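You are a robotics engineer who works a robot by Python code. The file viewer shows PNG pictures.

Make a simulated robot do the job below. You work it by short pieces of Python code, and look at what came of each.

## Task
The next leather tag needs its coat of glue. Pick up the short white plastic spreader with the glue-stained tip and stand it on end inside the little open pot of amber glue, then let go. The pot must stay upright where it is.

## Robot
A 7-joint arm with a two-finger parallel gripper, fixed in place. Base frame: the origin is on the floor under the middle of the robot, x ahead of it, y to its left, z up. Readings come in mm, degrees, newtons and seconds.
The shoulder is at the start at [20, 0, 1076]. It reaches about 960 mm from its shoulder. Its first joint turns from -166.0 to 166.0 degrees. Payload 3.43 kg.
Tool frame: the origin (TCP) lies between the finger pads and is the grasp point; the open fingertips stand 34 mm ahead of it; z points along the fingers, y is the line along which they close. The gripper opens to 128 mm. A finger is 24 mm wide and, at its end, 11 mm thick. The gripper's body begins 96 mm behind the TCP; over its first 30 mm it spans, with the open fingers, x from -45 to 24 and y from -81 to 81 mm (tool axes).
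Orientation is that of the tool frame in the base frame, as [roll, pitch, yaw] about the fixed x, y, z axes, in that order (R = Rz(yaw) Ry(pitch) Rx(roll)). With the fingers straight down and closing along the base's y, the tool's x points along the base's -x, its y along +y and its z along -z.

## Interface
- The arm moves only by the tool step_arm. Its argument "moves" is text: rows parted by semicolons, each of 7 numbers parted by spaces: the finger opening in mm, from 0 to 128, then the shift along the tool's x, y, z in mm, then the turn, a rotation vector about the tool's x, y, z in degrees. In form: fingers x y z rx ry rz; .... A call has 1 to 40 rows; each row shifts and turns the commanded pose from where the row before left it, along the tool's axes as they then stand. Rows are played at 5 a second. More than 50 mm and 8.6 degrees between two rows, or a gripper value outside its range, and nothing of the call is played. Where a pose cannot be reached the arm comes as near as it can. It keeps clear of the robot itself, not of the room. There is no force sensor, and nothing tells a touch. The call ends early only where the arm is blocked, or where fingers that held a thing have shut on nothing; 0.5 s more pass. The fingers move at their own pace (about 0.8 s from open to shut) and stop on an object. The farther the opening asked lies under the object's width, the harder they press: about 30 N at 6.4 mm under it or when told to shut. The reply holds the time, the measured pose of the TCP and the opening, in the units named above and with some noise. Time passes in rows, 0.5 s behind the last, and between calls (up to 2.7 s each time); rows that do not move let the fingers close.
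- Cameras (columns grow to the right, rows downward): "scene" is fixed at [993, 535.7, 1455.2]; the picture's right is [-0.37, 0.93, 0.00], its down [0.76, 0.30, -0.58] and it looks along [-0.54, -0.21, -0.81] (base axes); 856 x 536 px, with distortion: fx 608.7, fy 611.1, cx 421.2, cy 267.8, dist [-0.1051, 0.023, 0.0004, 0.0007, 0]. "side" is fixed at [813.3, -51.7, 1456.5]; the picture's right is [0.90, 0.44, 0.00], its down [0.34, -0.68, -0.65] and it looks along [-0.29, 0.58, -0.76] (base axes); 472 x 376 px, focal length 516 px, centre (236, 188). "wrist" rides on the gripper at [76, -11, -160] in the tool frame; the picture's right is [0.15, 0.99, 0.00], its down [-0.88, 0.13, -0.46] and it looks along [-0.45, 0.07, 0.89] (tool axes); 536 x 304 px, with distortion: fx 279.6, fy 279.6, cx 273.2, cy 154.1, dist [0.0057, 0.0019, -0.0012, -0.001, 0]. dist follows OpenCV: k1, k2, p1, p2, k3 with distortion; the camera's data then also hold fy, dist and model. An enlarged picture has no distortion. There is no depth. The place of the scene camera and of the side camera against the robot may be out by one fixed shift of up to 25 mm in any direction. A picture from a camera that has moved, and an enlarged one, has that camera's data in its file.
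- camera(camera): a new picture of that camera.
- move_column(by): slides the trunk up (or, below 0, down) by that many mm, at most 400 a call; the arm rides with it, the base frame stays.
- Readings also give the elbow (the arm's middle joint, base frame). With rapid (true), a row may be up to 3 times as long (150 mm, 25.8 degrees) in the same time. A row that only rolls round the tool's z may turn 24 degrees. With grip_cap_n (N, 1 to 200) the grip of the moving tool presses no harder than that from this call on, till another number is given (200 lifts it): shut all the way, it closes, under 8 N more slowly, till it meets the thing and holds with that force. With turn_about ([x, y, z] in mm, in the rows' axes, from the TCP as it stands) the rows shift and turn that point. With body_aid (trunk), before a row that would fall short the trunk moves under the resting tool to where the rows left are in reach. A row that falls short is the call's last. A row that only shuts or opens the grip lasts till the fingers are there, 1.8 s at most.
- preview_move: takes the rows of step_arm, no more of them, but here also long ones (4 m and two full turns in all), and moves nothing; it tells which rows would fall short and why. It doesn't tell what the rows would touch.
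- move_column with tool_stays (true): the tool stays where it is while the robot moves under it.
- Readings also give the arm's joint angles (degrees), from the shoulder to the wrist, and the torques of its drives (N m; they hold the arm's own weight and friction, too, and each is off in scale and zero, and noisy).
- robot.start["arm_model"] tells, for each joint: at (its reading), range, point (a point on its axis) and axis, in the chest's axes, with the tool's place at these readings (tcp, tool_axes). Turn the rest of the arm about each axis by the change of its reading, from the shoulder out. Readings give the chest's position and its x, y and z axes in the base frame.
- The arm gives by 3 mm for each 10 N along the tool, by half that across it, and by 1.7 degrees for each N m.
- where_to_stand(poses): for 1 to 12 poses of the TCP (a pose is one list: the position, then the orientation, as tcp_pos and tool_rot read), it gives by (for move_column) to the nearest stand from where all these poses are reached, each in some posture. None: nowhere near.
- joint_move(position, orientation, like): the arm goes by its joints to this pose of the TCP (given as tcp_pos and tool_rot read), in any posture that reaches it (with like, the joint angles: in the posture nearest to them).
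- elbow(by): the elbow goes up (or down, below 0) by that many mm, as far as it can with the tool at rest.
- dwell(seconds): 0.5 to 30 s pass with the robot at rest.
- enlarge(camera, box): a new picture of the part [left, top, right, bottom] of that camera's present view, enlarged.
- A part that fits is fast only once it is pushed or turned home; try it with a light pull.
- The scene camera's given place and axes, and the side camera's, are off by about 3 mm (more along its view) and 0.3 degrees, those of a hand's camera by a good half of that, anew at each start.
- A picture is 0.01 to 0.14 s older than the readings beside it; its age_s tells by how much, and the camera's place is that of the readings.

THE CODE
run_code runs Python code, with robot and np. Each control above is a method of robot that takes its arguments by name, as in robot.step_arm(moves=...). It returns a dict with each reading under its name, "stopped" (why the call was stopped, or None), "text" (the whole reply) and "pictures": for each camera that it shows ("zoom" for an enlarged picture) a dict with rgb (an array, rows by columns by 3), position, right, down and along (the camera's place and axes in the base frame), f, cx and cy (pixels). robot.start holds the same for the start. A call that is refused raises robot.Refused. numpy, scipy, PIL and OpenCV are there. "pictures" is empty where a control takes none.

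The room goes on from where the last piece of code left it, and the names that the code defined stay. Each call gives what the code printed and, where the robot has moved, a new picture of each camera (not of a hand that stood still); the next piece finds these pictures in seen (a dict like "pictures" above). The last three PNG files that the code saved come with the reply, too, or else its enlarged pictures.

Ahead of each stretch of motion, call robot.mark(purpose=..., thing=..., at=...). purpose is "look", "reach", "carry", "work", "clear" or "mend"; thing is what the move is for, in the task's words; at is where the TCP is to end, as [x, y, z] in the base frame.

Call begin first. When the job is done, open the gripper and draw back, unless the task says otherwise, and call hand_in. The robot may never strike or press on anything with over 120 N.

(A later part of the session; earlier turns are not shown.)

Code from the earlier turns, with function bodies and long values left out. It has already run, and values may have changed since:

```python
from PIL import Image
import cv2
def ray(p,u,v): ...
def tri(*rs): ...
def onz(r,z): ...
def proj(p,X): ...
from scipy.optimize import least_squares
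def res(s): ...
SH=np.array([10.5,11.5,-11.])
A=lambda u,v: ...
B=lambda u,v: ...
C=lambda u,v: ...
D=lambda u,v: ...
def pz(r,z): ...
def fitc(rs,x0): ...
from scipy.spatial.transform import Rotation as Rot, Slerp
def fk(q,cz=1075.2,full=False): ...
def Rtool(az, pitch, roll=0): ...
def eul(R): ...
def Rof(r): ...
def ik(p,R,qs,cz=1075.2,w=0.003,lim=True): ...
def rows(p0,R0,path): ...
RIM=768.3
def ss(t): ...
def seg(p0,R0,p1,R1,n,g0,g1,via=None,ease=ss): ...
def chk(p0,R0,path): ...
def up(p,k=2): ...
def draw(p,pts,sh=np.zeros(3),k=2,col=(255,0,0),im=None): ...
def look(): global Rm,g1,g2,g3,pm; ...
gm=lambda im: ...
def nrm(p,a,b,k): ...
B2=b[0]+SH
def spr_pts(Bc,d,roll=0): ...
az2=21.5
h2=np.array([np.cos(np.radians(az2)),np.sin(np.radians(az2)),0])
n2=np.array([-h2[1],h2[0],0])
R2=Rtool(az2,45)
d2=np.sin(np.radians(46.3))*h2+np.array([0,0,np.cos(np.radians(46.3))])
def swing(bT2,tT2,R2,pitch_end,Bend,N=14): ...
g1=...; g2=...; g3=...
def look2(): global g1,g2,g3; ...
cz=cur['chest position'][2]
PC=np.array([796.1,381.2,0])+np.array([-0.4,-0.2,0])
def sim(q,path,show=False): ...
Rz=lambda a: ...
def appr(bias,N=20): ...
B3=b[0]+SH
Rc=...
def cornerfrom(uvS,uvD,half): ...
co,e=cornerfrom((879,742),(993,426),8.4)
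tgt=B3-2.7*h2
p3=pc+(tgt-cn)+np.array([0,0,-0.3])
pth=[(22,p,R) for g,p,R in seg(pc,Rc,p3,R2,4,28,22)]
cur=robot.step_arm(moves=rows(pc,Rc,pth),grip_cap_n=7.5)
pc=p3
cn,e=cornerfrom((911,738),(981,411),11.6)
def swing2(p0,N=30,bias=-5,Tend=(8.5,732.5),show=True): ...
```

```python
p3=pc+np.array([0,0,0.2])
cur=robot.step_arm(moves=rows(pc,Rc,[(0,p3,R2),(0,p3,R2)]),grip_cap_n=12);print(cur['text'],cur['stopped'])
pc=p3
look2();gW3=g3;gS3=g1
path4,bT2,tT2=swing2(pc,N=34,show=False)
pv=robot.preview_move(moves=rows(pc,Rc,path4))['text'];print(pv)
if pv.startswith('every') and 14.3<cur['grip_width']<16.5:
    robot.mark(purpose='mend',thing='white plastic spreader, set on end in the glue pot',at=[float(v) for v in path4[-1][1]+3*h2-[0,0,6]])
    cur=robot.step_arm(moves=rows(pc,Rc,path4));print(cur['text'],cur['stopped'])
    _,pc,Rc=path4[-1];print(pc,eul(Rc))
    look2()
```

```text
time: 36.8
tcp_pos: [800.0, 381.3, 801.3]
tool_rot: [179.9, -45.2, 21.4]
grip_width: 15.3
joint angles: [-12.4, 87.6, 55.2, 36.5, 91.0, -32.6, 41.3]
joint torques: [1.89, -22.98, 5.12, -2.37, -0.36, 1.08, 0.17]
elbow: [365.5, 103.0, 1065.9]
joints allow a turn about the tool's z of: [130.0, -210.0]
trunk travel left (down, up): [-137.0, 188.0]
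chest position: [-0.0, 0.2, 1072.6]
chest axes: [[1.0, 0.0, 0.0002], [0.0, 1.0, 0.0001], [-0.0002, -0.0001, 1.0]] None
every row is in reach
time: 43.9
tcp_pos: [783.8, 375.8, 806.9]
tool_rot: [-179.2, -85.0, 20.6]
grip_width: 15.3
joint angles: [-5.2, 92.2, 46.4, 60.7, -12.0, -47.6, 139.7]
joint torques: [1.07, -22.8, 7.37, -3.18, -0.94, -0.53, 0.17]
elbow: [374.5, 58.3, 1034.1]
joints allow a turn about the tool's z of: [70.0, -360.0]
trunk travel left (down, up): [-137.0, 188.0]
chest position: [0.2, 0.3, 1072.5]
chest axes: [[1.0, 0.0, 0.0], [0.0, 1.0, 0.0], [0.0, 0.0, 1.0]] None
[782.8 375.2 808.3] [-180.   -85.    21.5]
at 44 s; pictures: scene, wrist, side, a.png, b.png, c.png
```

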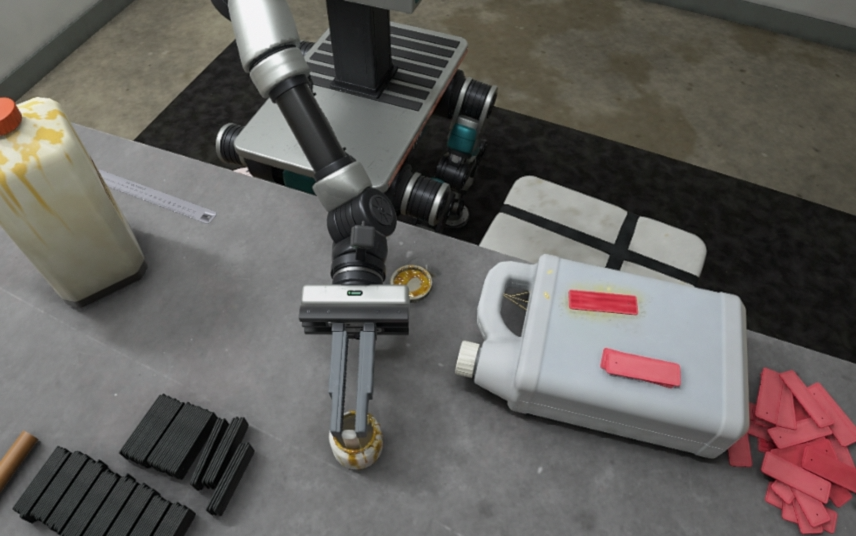

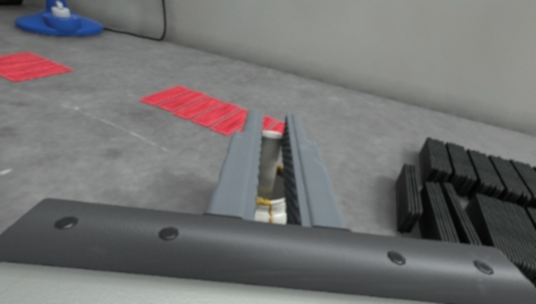

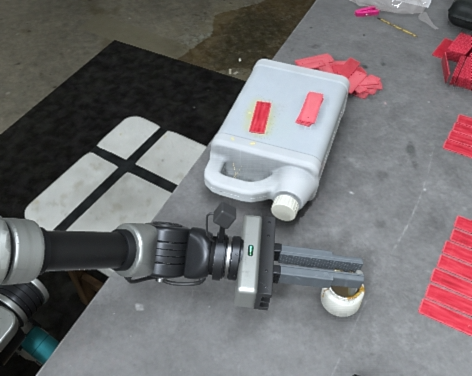

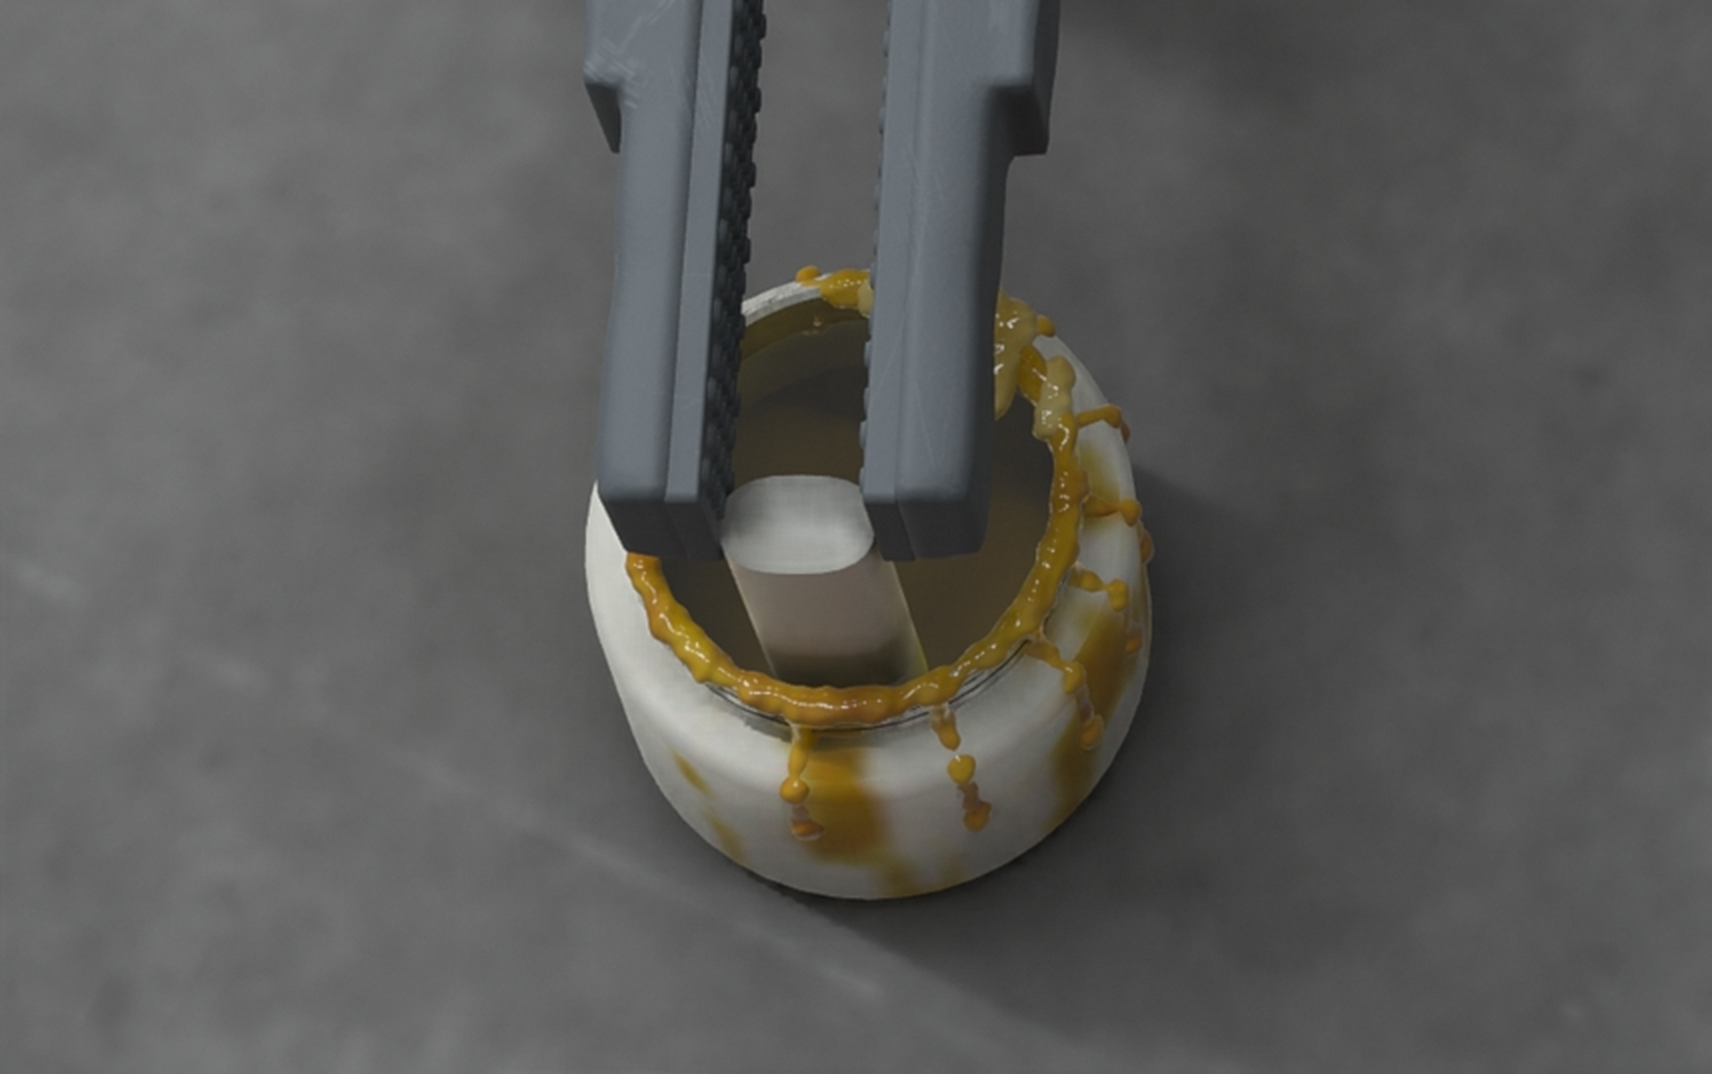

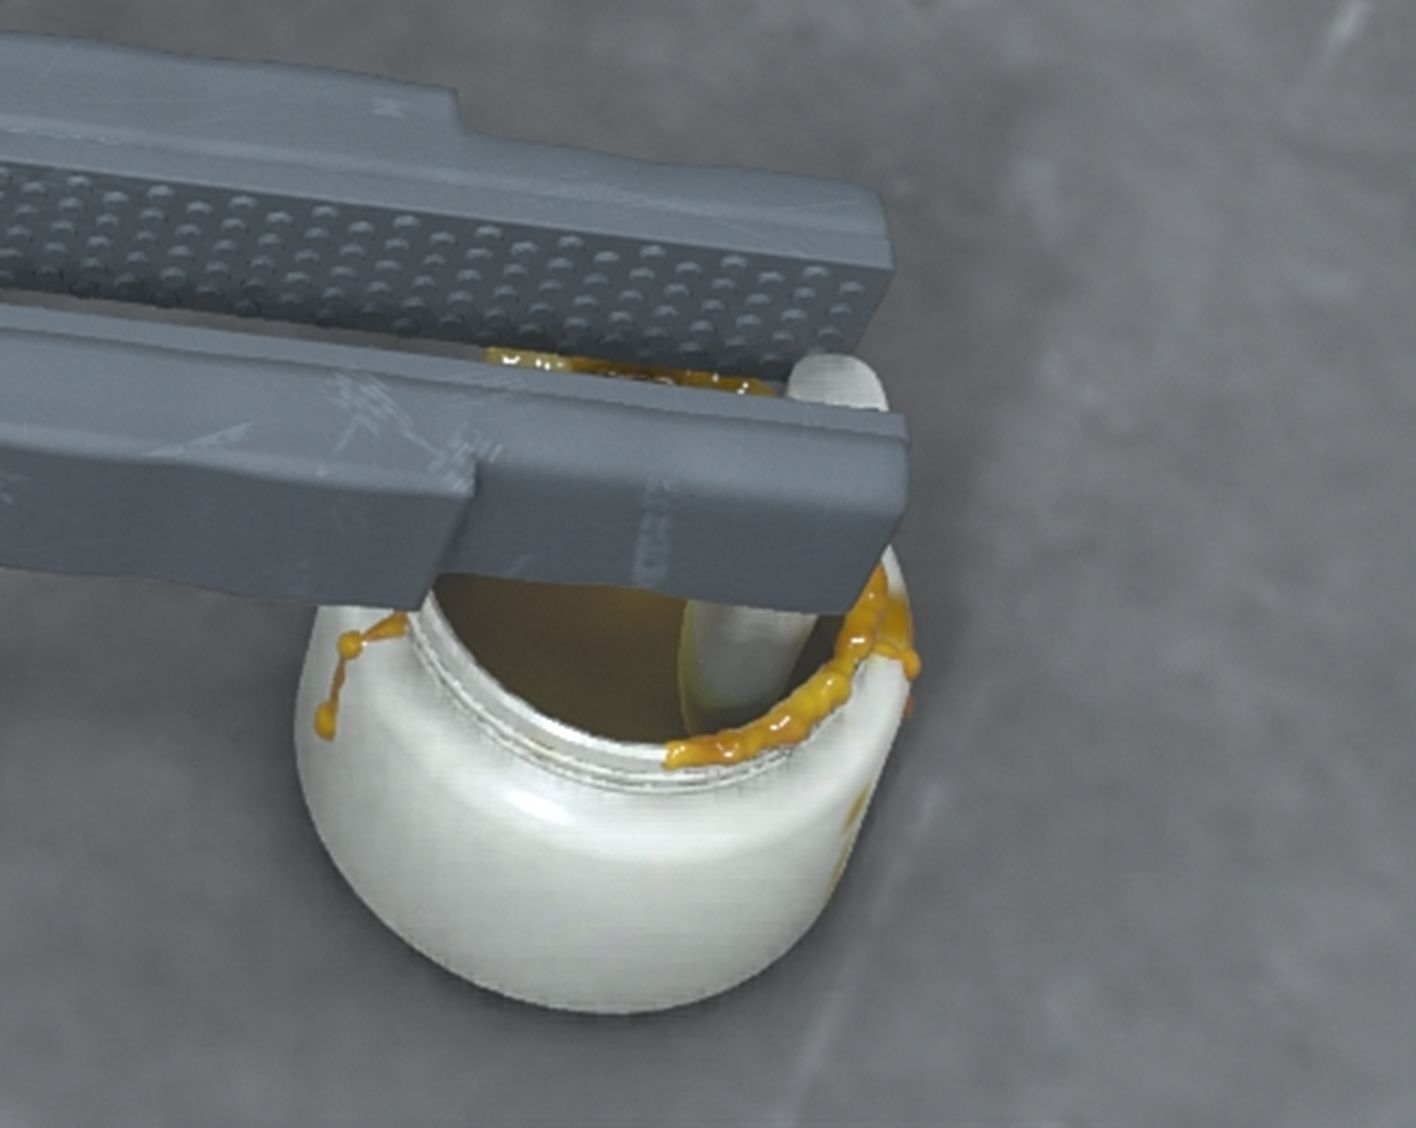

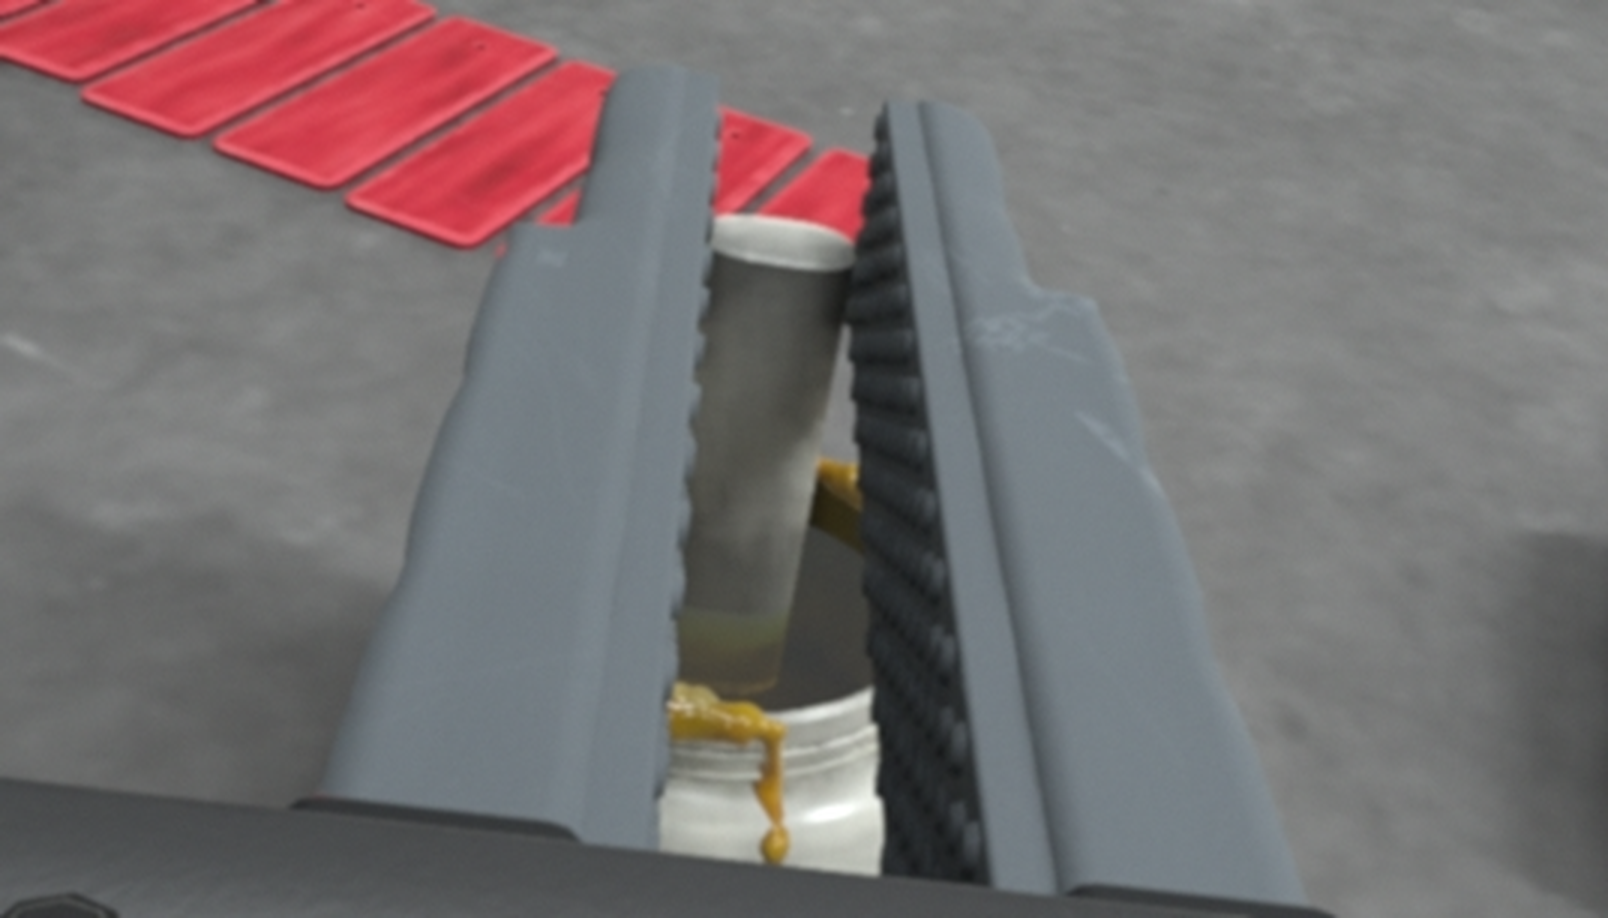

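```python
bd=tri(ray(g1,794/2,790/2),ray(g2,905/3,663/3));print('drip now',bd[0]+SH,bd[1])
bd0=tri(ray(g1,789.5/2,794/2),ray(g2,908.5/3,667/3));print('drip start',bd0[0]+SH)
PC=np.array([796.1,381.2,0])+(bd[0]-bd0[0])*[1,1,0];print(PC)
k1=robot.enlarge(camera='scene',box=[330,420,380,460])['pictures']['zoom']
k2=robot.enlarge(camera='side',box=[330,260,378,302])['pictures']['zoom']
b=tri(ray(g1,798/2,524/2),ray(g2,840/3,427/3));print('butt',b[0]+SH,b[1],(b[0]+SH-PC)@h2,(b[0]+SH-PC)@n2)
Ns=np.array([nrm(g1,(724,555),(775,675),2),nrm(g1,(892,562),(930,675),2)]);
dd=Rc@(bT2-tT2)/68.5;print(np.degrees(np.arcsin([dd@h2,dd@n2])))
ring=[PC+[22.4*np.cos(t),22.4*np.sin(t),RIM] for t in np.linspace(0,2*np.pi,48)]
def spr_pts2(Bc,d,ls=(0,20,32,43)):
    w=n2-d*(n2@d);w/=np.linalg.norm(w);n=np.cross(d,w)
    th=np.linspace(0,2*np.pi,24,endpoint=False);e=2/2.6
    c=np.sign(np.cos(th))*abs(np.cos(th))**e*8;s=np.sign(np.sin(th))*abs(np.sin(th))**e*5.3
    return [Bc-l*d+x*w+y*n for l in ls for x,y in zip(c,s)]
B4=b[0]+SH
Image.fromarray(draw(k1,ring,SH,col=(0,0,255),im=draw(k1,spr_pts2(B4,dd,(0,32)),SH,im=gm(up(k1))))).save('a.png')
Image.fromarray(draw(k2,ring,SH,k=3,col=(0,0,255),im=draw(k2,spr_pts2(B4,dd,(0,32,43)),SH,k=3,im=gm(up(k2,3))))).save('b.png')
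Image.fromarray(np.hstack([gm(up(x,4)[200:1100,800:1260]) for x in (gW3,g3)])).save('c.png')
```

```text
drip now [825.1 388.1 758.2] [0.3, 0.3]
drip start [825.6 387.9 758.1]
[795.6 381.4   0. ]
butt [810.7 385.9 799.2] [0.0, 0.0] 15.698560796787909 -1.34728946761784
[ 6.3 -0. ]
at 44 s; pictures: a.png, b.png, c.png
```

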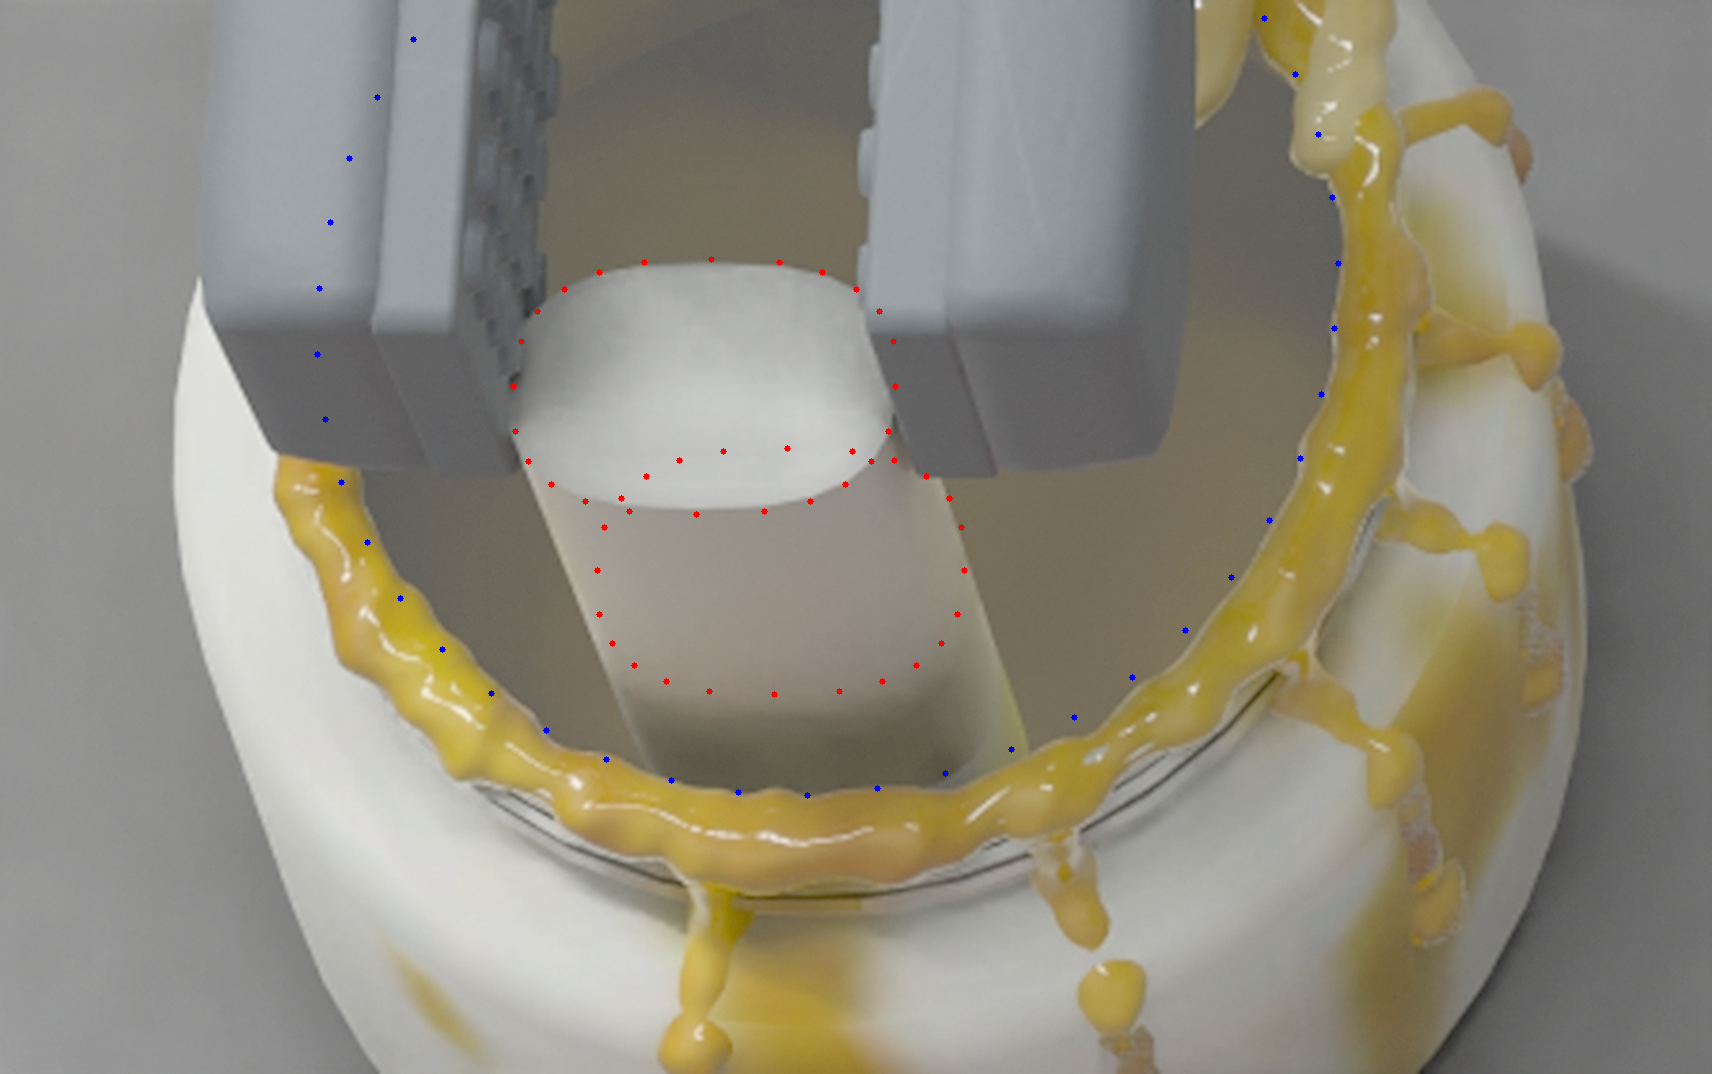

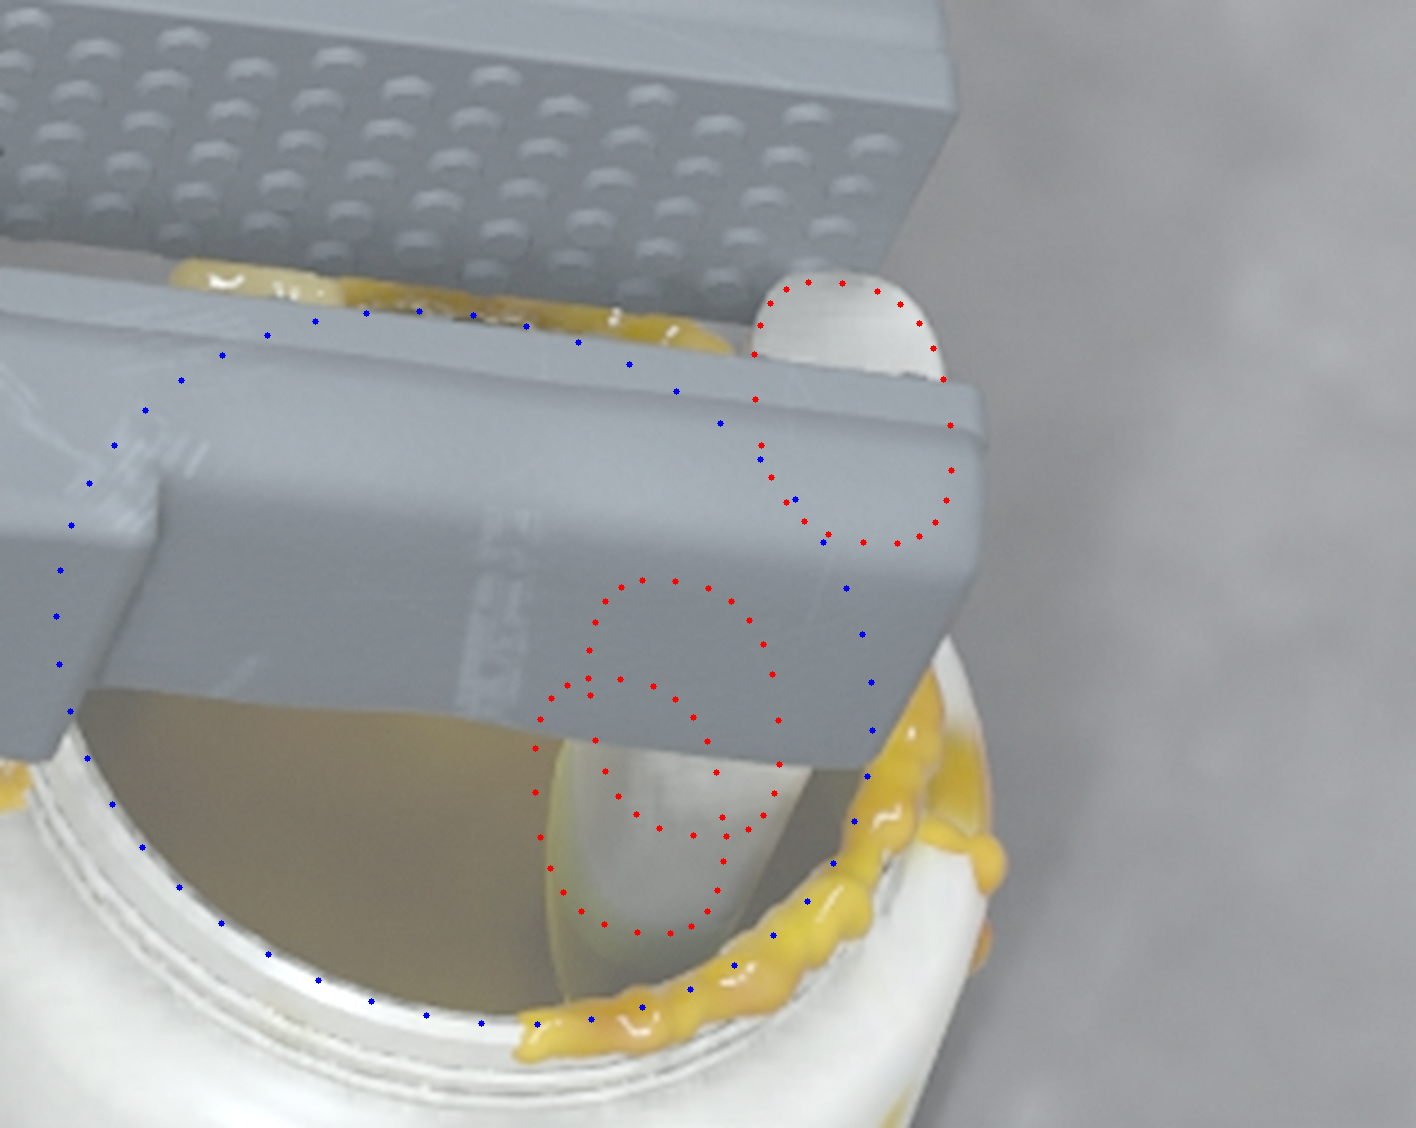

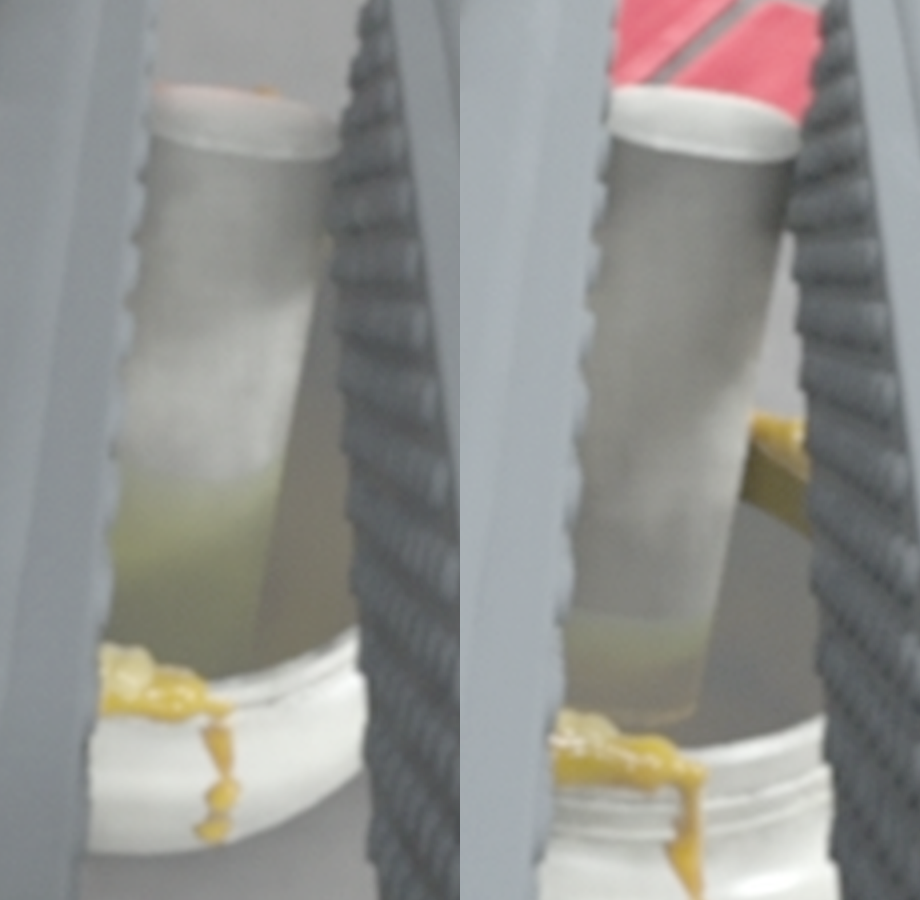

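```python
def ringpts(Bc,d,l,a=8,bb=5.2,tw=0,N=120):
    w=n2-d*(n2@d);w/=np.linalg.norm(w);w=Rot.from_rotvec(d*np.radians(tw)).apply(w);n=np.cross(d,w)
    th=np.linspace(0,2*np.pi,N,endpoint=False);e=2/2.6
    c=np.sign(np.cos(th))*abs(np.cos(th))**e*a;s=np.sign(np.sin(th))*abs(np.sin(th))**e*bb
    return Bc-l*d+np.outer(c,w)+np.outer(s,n)
def dist(p,k,P3,uv):
    hull=cv2.convexHull((proj(p,P3-SH)*k).astype(np.float32))
    return [cv2.pointPolygonTest(hull,(float(u),float(v)),True) for u,v in uv]
def dirv(t,e):
    d=np.tan(np.radians(t))*h2+np.tan(np.radians(e))*n2+[0,0,1];return d/np.linalg.norm(d)
def f(x):
    Bc=x[:3];d=dirv(x[3],x[4]);kw=dict(a=x[5],bb=x[6],tw=x[7])
    top=ringpts(Bc,d,0,**kw);full=np.vstack([top,ringpts(Bc,d,55,**kw)])
    return np.array(dist(k1,2,top,[(710,262),(600,273),(540,310),(511,410),(560,482),(700,509),(810,494),(880,440),(830,276)])+dist(k2,3,top,[(753,345),(775,290),(835,270),(900,293),(943,370)])
      +dist(k1,2,full,[(535,490),(652,765),(945,480),(1030,755)])+dist(k2,3,full,[(812,770),(735,915)]))
r=least_squares(f,[*B4,5,0,8,5.2,0],diff_step=None,jac='3-point',x_scale=1) 
from scipy.optimize import approx_fprime
r=least_squares(f,[*B4,5,0,8,5.2,0],jac=lambda x:approx_fprime(x,f,0.02))
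print(np.round(r.x,2).tolist(),r.fun)
B4=r.x[:3];print((B4-PC)@h2,(B4-PC)@n2)
Rm=Rof(cur);print('tool y tilt',np.degrees(np.arcsin(Rm[2,1])),'az',np.degrees(np.arctan2(Rm[1,2],Rm[0,2])))
```

```text
[810.68, 385.99, 799.62, 3.55, -0.8, 8.15, 5.18, 0.59] [ 1.7 -0.8  1.5  1.1  2.6 -2.8 -1.1  4.3  2.7 -3.8 -2.4 -3.6 -0.5  0.7 -2.3 -1.8  1.9 -1.6 -1.2  2.8]
15.71291209304247 -1.2577767840361418
tool y tilt -0.0697223458996719 az 21.403055470600293
at 44 s; pictures: none, as the robot has not moved
```

```python
d4=dirv(r.x[3]+0.3,r.x[4]+0.1);d5=dirv(5.3,0)
ax=np.cross(d4,d5);dR=Rot.from_rotvec(ax).as_matrix()
bT=Rc.T@(B4-pc)
B5=PC+18.4*h2+[0,0,793.9]
R5=dR@Rc;p5=B5-R5@bT;print(p5-pc)
gW4=g3
cur=robot.step_arm(moves=rows(pc,Rc,seg(pc,Rc,p5,R5,6,0,0)));print(cur['text'],cur['stopped']);print(p5)
pc,Rc=p5,R5
def look3(Bc,d):
    global k1,k2,g3
    k1=robot.enlarge(camera='scene',box=[330,420,380,460])['pictures']['zoom']
    k2=robot.enlarge(camera='side',box=[330,260,378,302])['pictures']['zoom']
    g3=robot.enlarge(camera='wrist',box=[200,100,350,230])['pictures']['zoom']
    l=(Bc[2]-RIM)/d[2]
    Image.fromarray(draw(k1,ring,SH,col=(0,0,255),im=draw(k1,spr_pts2(Bc,d,(0,l)),SH,im=gm(up(k1))))).save('a.png')
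    Image.fromarray(draw(k2,ring,SH,k=3,col=(0,0,255),im=draw(k2,spr_pts2(Bc,d,(0,l,43)),SH,k=3,im=gm(up(k2,3))))).save('b.png')
    Image.fromarray(np.hstack([gm(up(x,4)[200:1100,800:1260]) for x in (gW4,g3)])).save('c.png')
look3(B5,d5)
```

```text
[ 2.2  2.3 -5. ]
time: 45.4
tcp_pos: [785.0, 376.3, 802.3]
tool_rot: [172.3, -83.9, 29.2]
grip_width: 15.3
joint angles: [-5.9, 92.2, 46.2, 59.7, -10.5, -46.3, 138.2]
joint torques: [1.32, -22.73, 7.15, -3.02, -0.92, -0.34, 0.17]
elbow: [375.0, 62.3, 1031.6]
joints allow a turn about the tool's z of: [70.0, -360.0]
trunk travel left (down, up): [-137.0, 188.0]
chest position: [0.2, 0.3, 1072.5]
chest axes: [[1.0, 0.0, 0.0], [0.0, 1.0, 0.0], [0.0, 0.0, 1.0]] None
[785.  377.5 803.3]
at 45 s; pictures: scene, wrist, side, a.png, b.png, c.png
```

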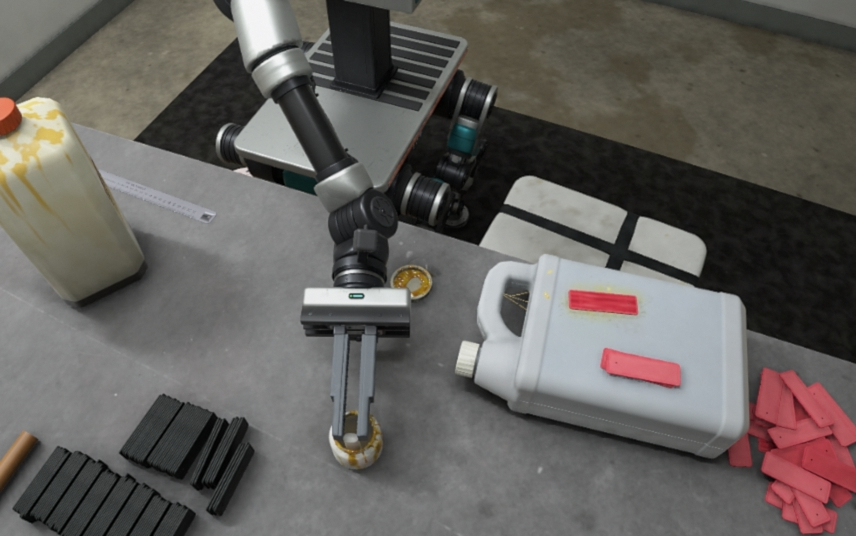

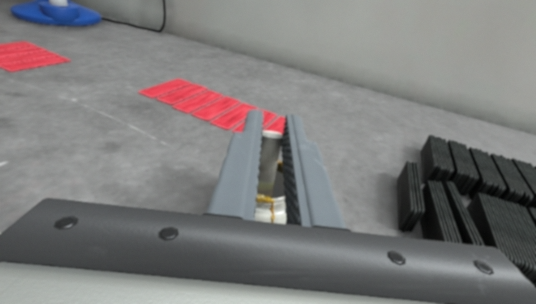

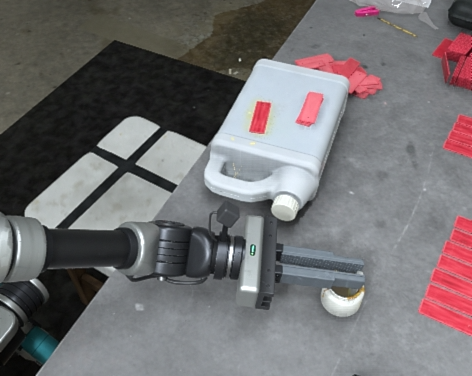

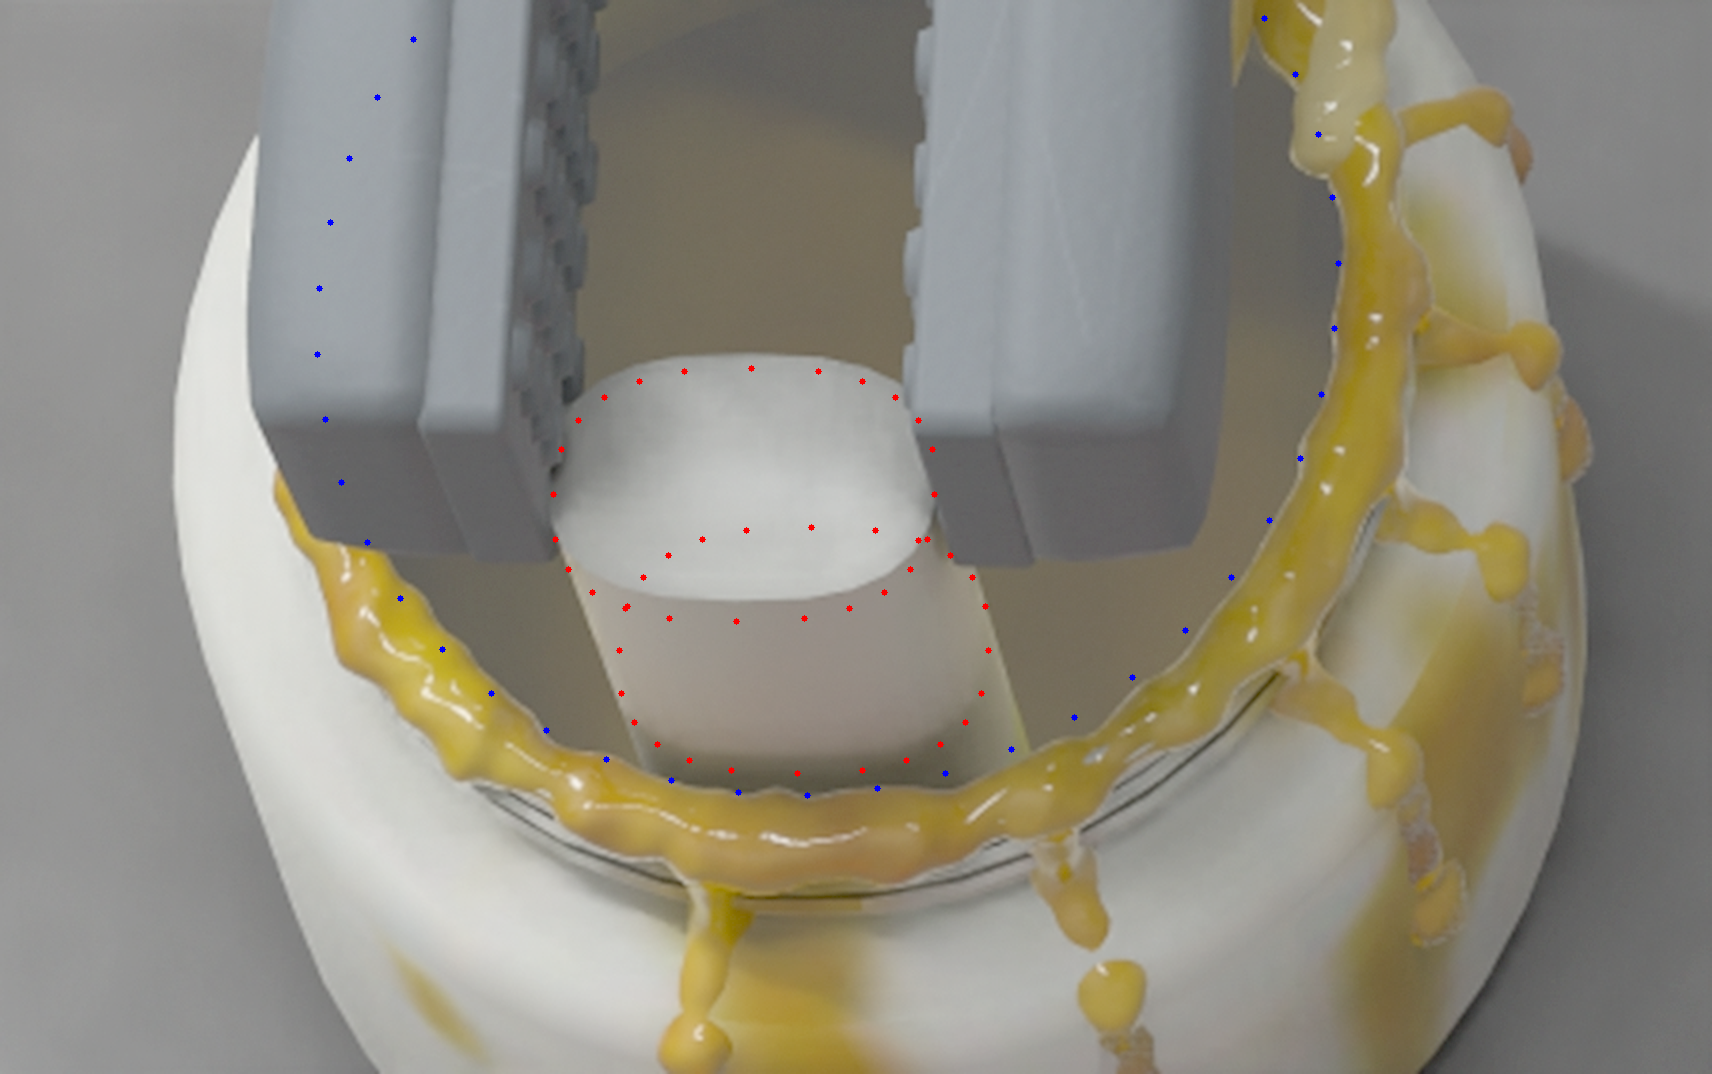

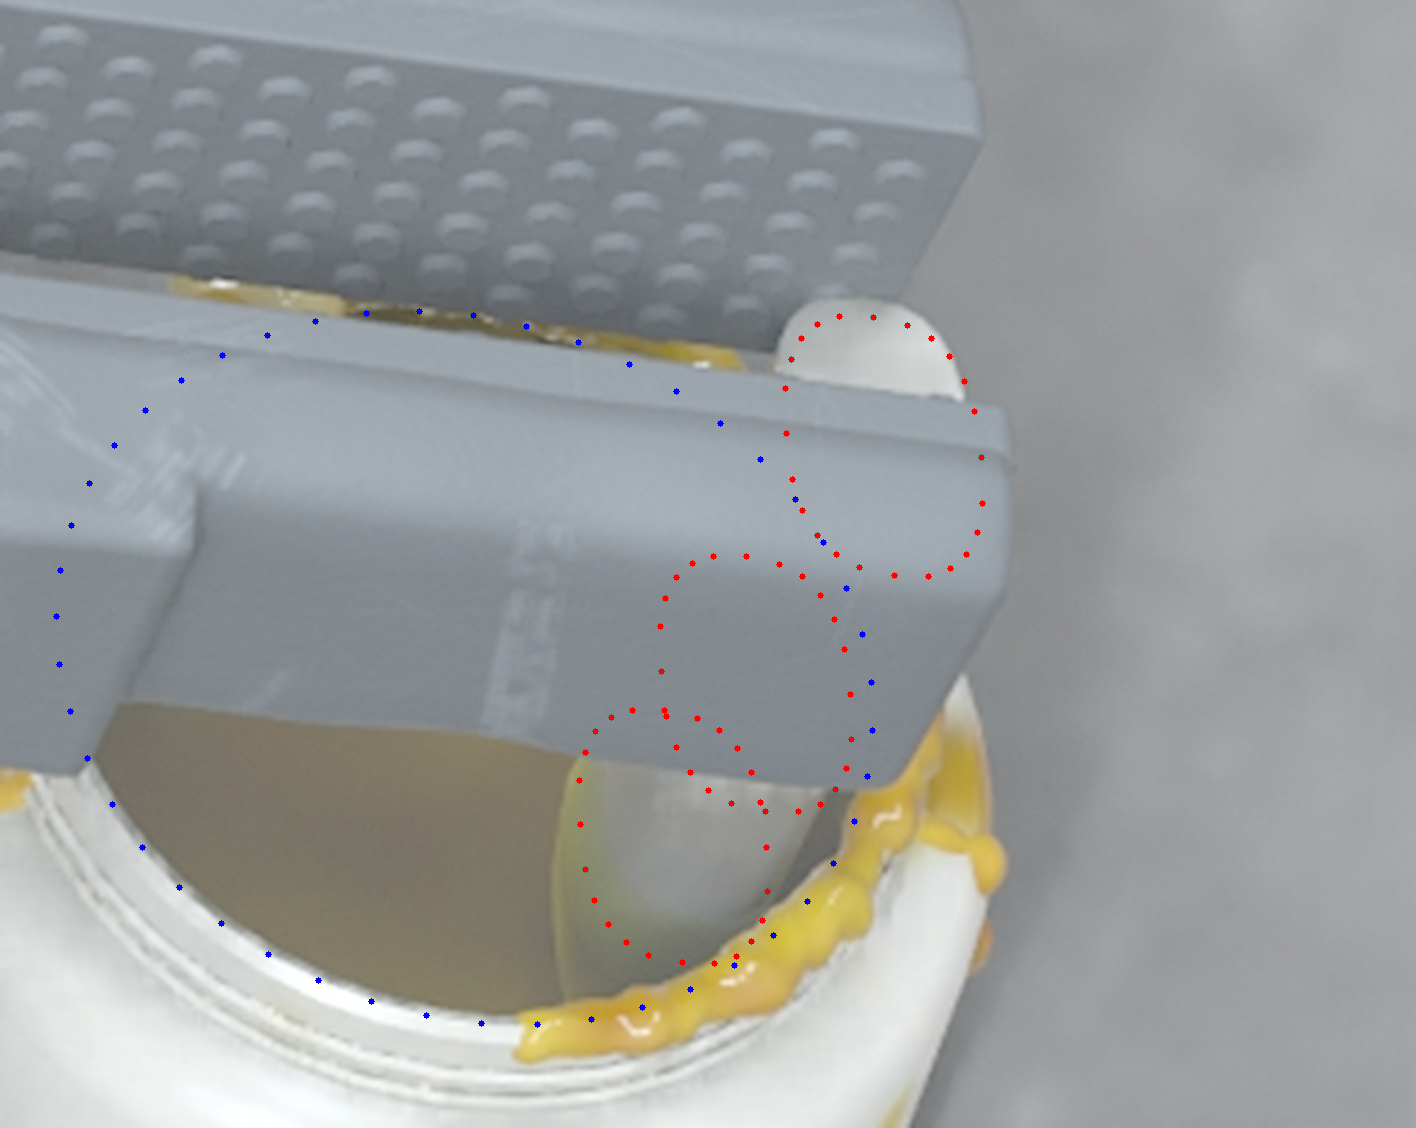

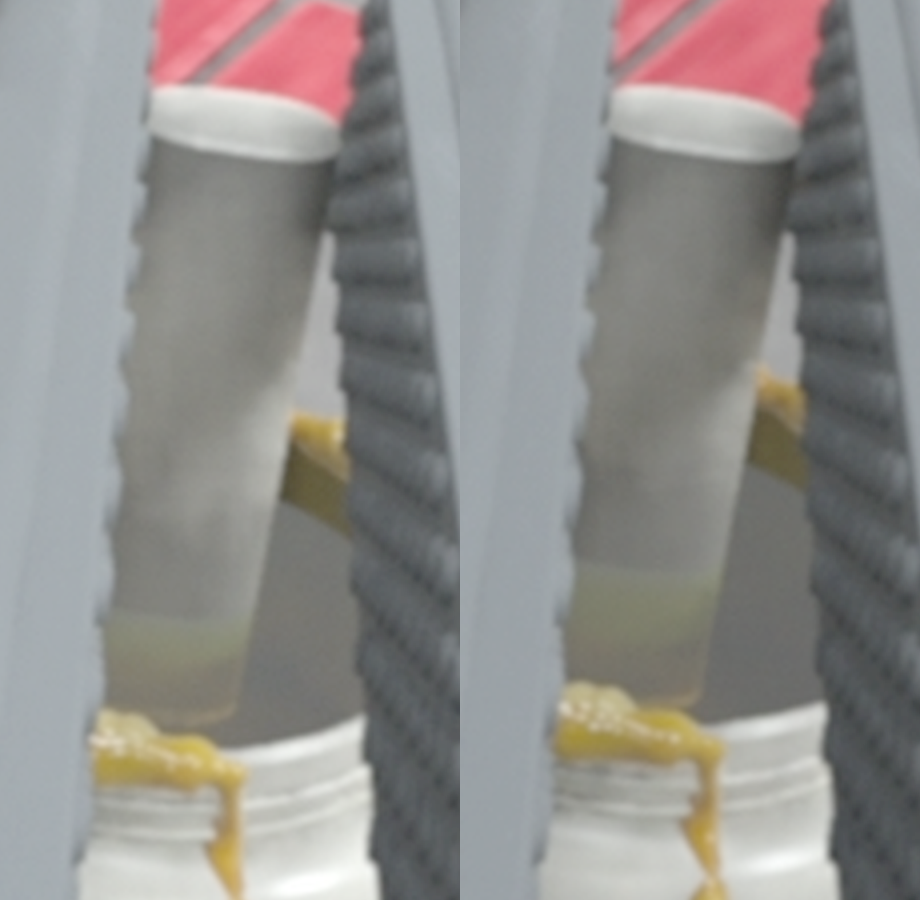

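```python
def fitpose(x0,top1,top2,full1,full2):
    def f(x):
        Bc=x[:3];d=dirv(x[3],x[4]);kw=dict(a=8.15,bb=5.18,tw=x[5])
        top=ringpts(Bc,d,0,**kw);full=np.vstack([top,ringpts(Bc,d,55,**kw)])
        return np.array(dist(k1,2,top,top1)+dist(k2,3,top,top2)+dist(k1,2,full,full1)+dist(k2,3,full,full2))
    r=least_squares(f,x0,jac=lambda x:approx_fprime(x,f,0.02))
    Bc=r.x[:3];d=dirv(*r.x[3:5]);X=Bc-d*(Bc[2]-RIM)/d[2];T=Bc-68.5*d
    print(np.round(r.x,2).tolist(),r.fun);print('butt',(Bc-PC)@h2,(Bc-PC)@n2,'rim',(X-PC)@h2,(X-PC)@n2,'tip',(T-PC)@h2,(T-PC)@n2,T[2])
    return r.x
x5=fitpose([*B5,5,0,0],[(750,353),(640,365),(583,402),(552,500),(600,572),(740,600),(850,586),(922,532),(870,367)],[(777,368),(800,318),(860,298),(925,321),(964,393)],[(562,555),(645,760),(973,568),(1015,700)],[(826,793),(770,897)])
```

```text
[812.26, 388.15, 795.02, 5.34, 0.83, 1.29] [ 2.   0.2  4.   0.9  4.3 -0.8 -0.   3.9  3.  -5.  -0.2 -3.1 -2.2  1.4 -4.1  2.2  4.1  0.1  0.6  0.4]
butt 17.96971065472579 0.17230376099258607 rim 15.474369076344978 -0.21642990847076907 tip 11.600888130004018 -0.819855297168306 726.8235465703897
at 45 s; pictures: none, as the robot has not moved
```

```python
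dR=Rot.from_rotvec(np.cross(dirv(5.3,0.4),dirv(5.3,0))).as_matrix()
Bc=pc+Rc@bT;dl=0.6*h2-0.15*n2+np.array([0,0,-2.2])
R6=dR@Rc;p6=Bc+dl-R6@bT
cur=robot.step_arm(moves=rows(pc,Rc,seg(pc,Rc,p6,R6,3,0,0)));print(cur['text'],cur['stopped']);print(p6)
pc,Rc=p6,R6
look3(x5[:3]+dl,d5)
```

```text
time: 46.1
tcp_pos: [786.5, 377.5, 800.3]
tool_rot: [176.9, -83.7, 24.5]
grip_width: 15.3
joint angles: [-6.0, 92.6, 46.3, 59.0, -10.8, -45.9, 138.8]
joint torques: [1.63, -22.77, 7.29, -3.09, -0.91, -0.34, 0.16]
elbow: [375.7, 62.4, 1028.4]
joints allow a turn about the tool's z of: [70.0, -360.0]
trunk travel left (down, up): [-137.0, 188.0]
chest position: [0.2, 0.3, 1072.5]
chest axes: [[1.0, 0.0, 0.0], [0.0, 1.0, 0.0], [0.0, 0.0, 1.0]] None
[785.7 377.5 801.1]
at 46 s; pictures: scene, wrist, side, a.png, b.png, c.png
```

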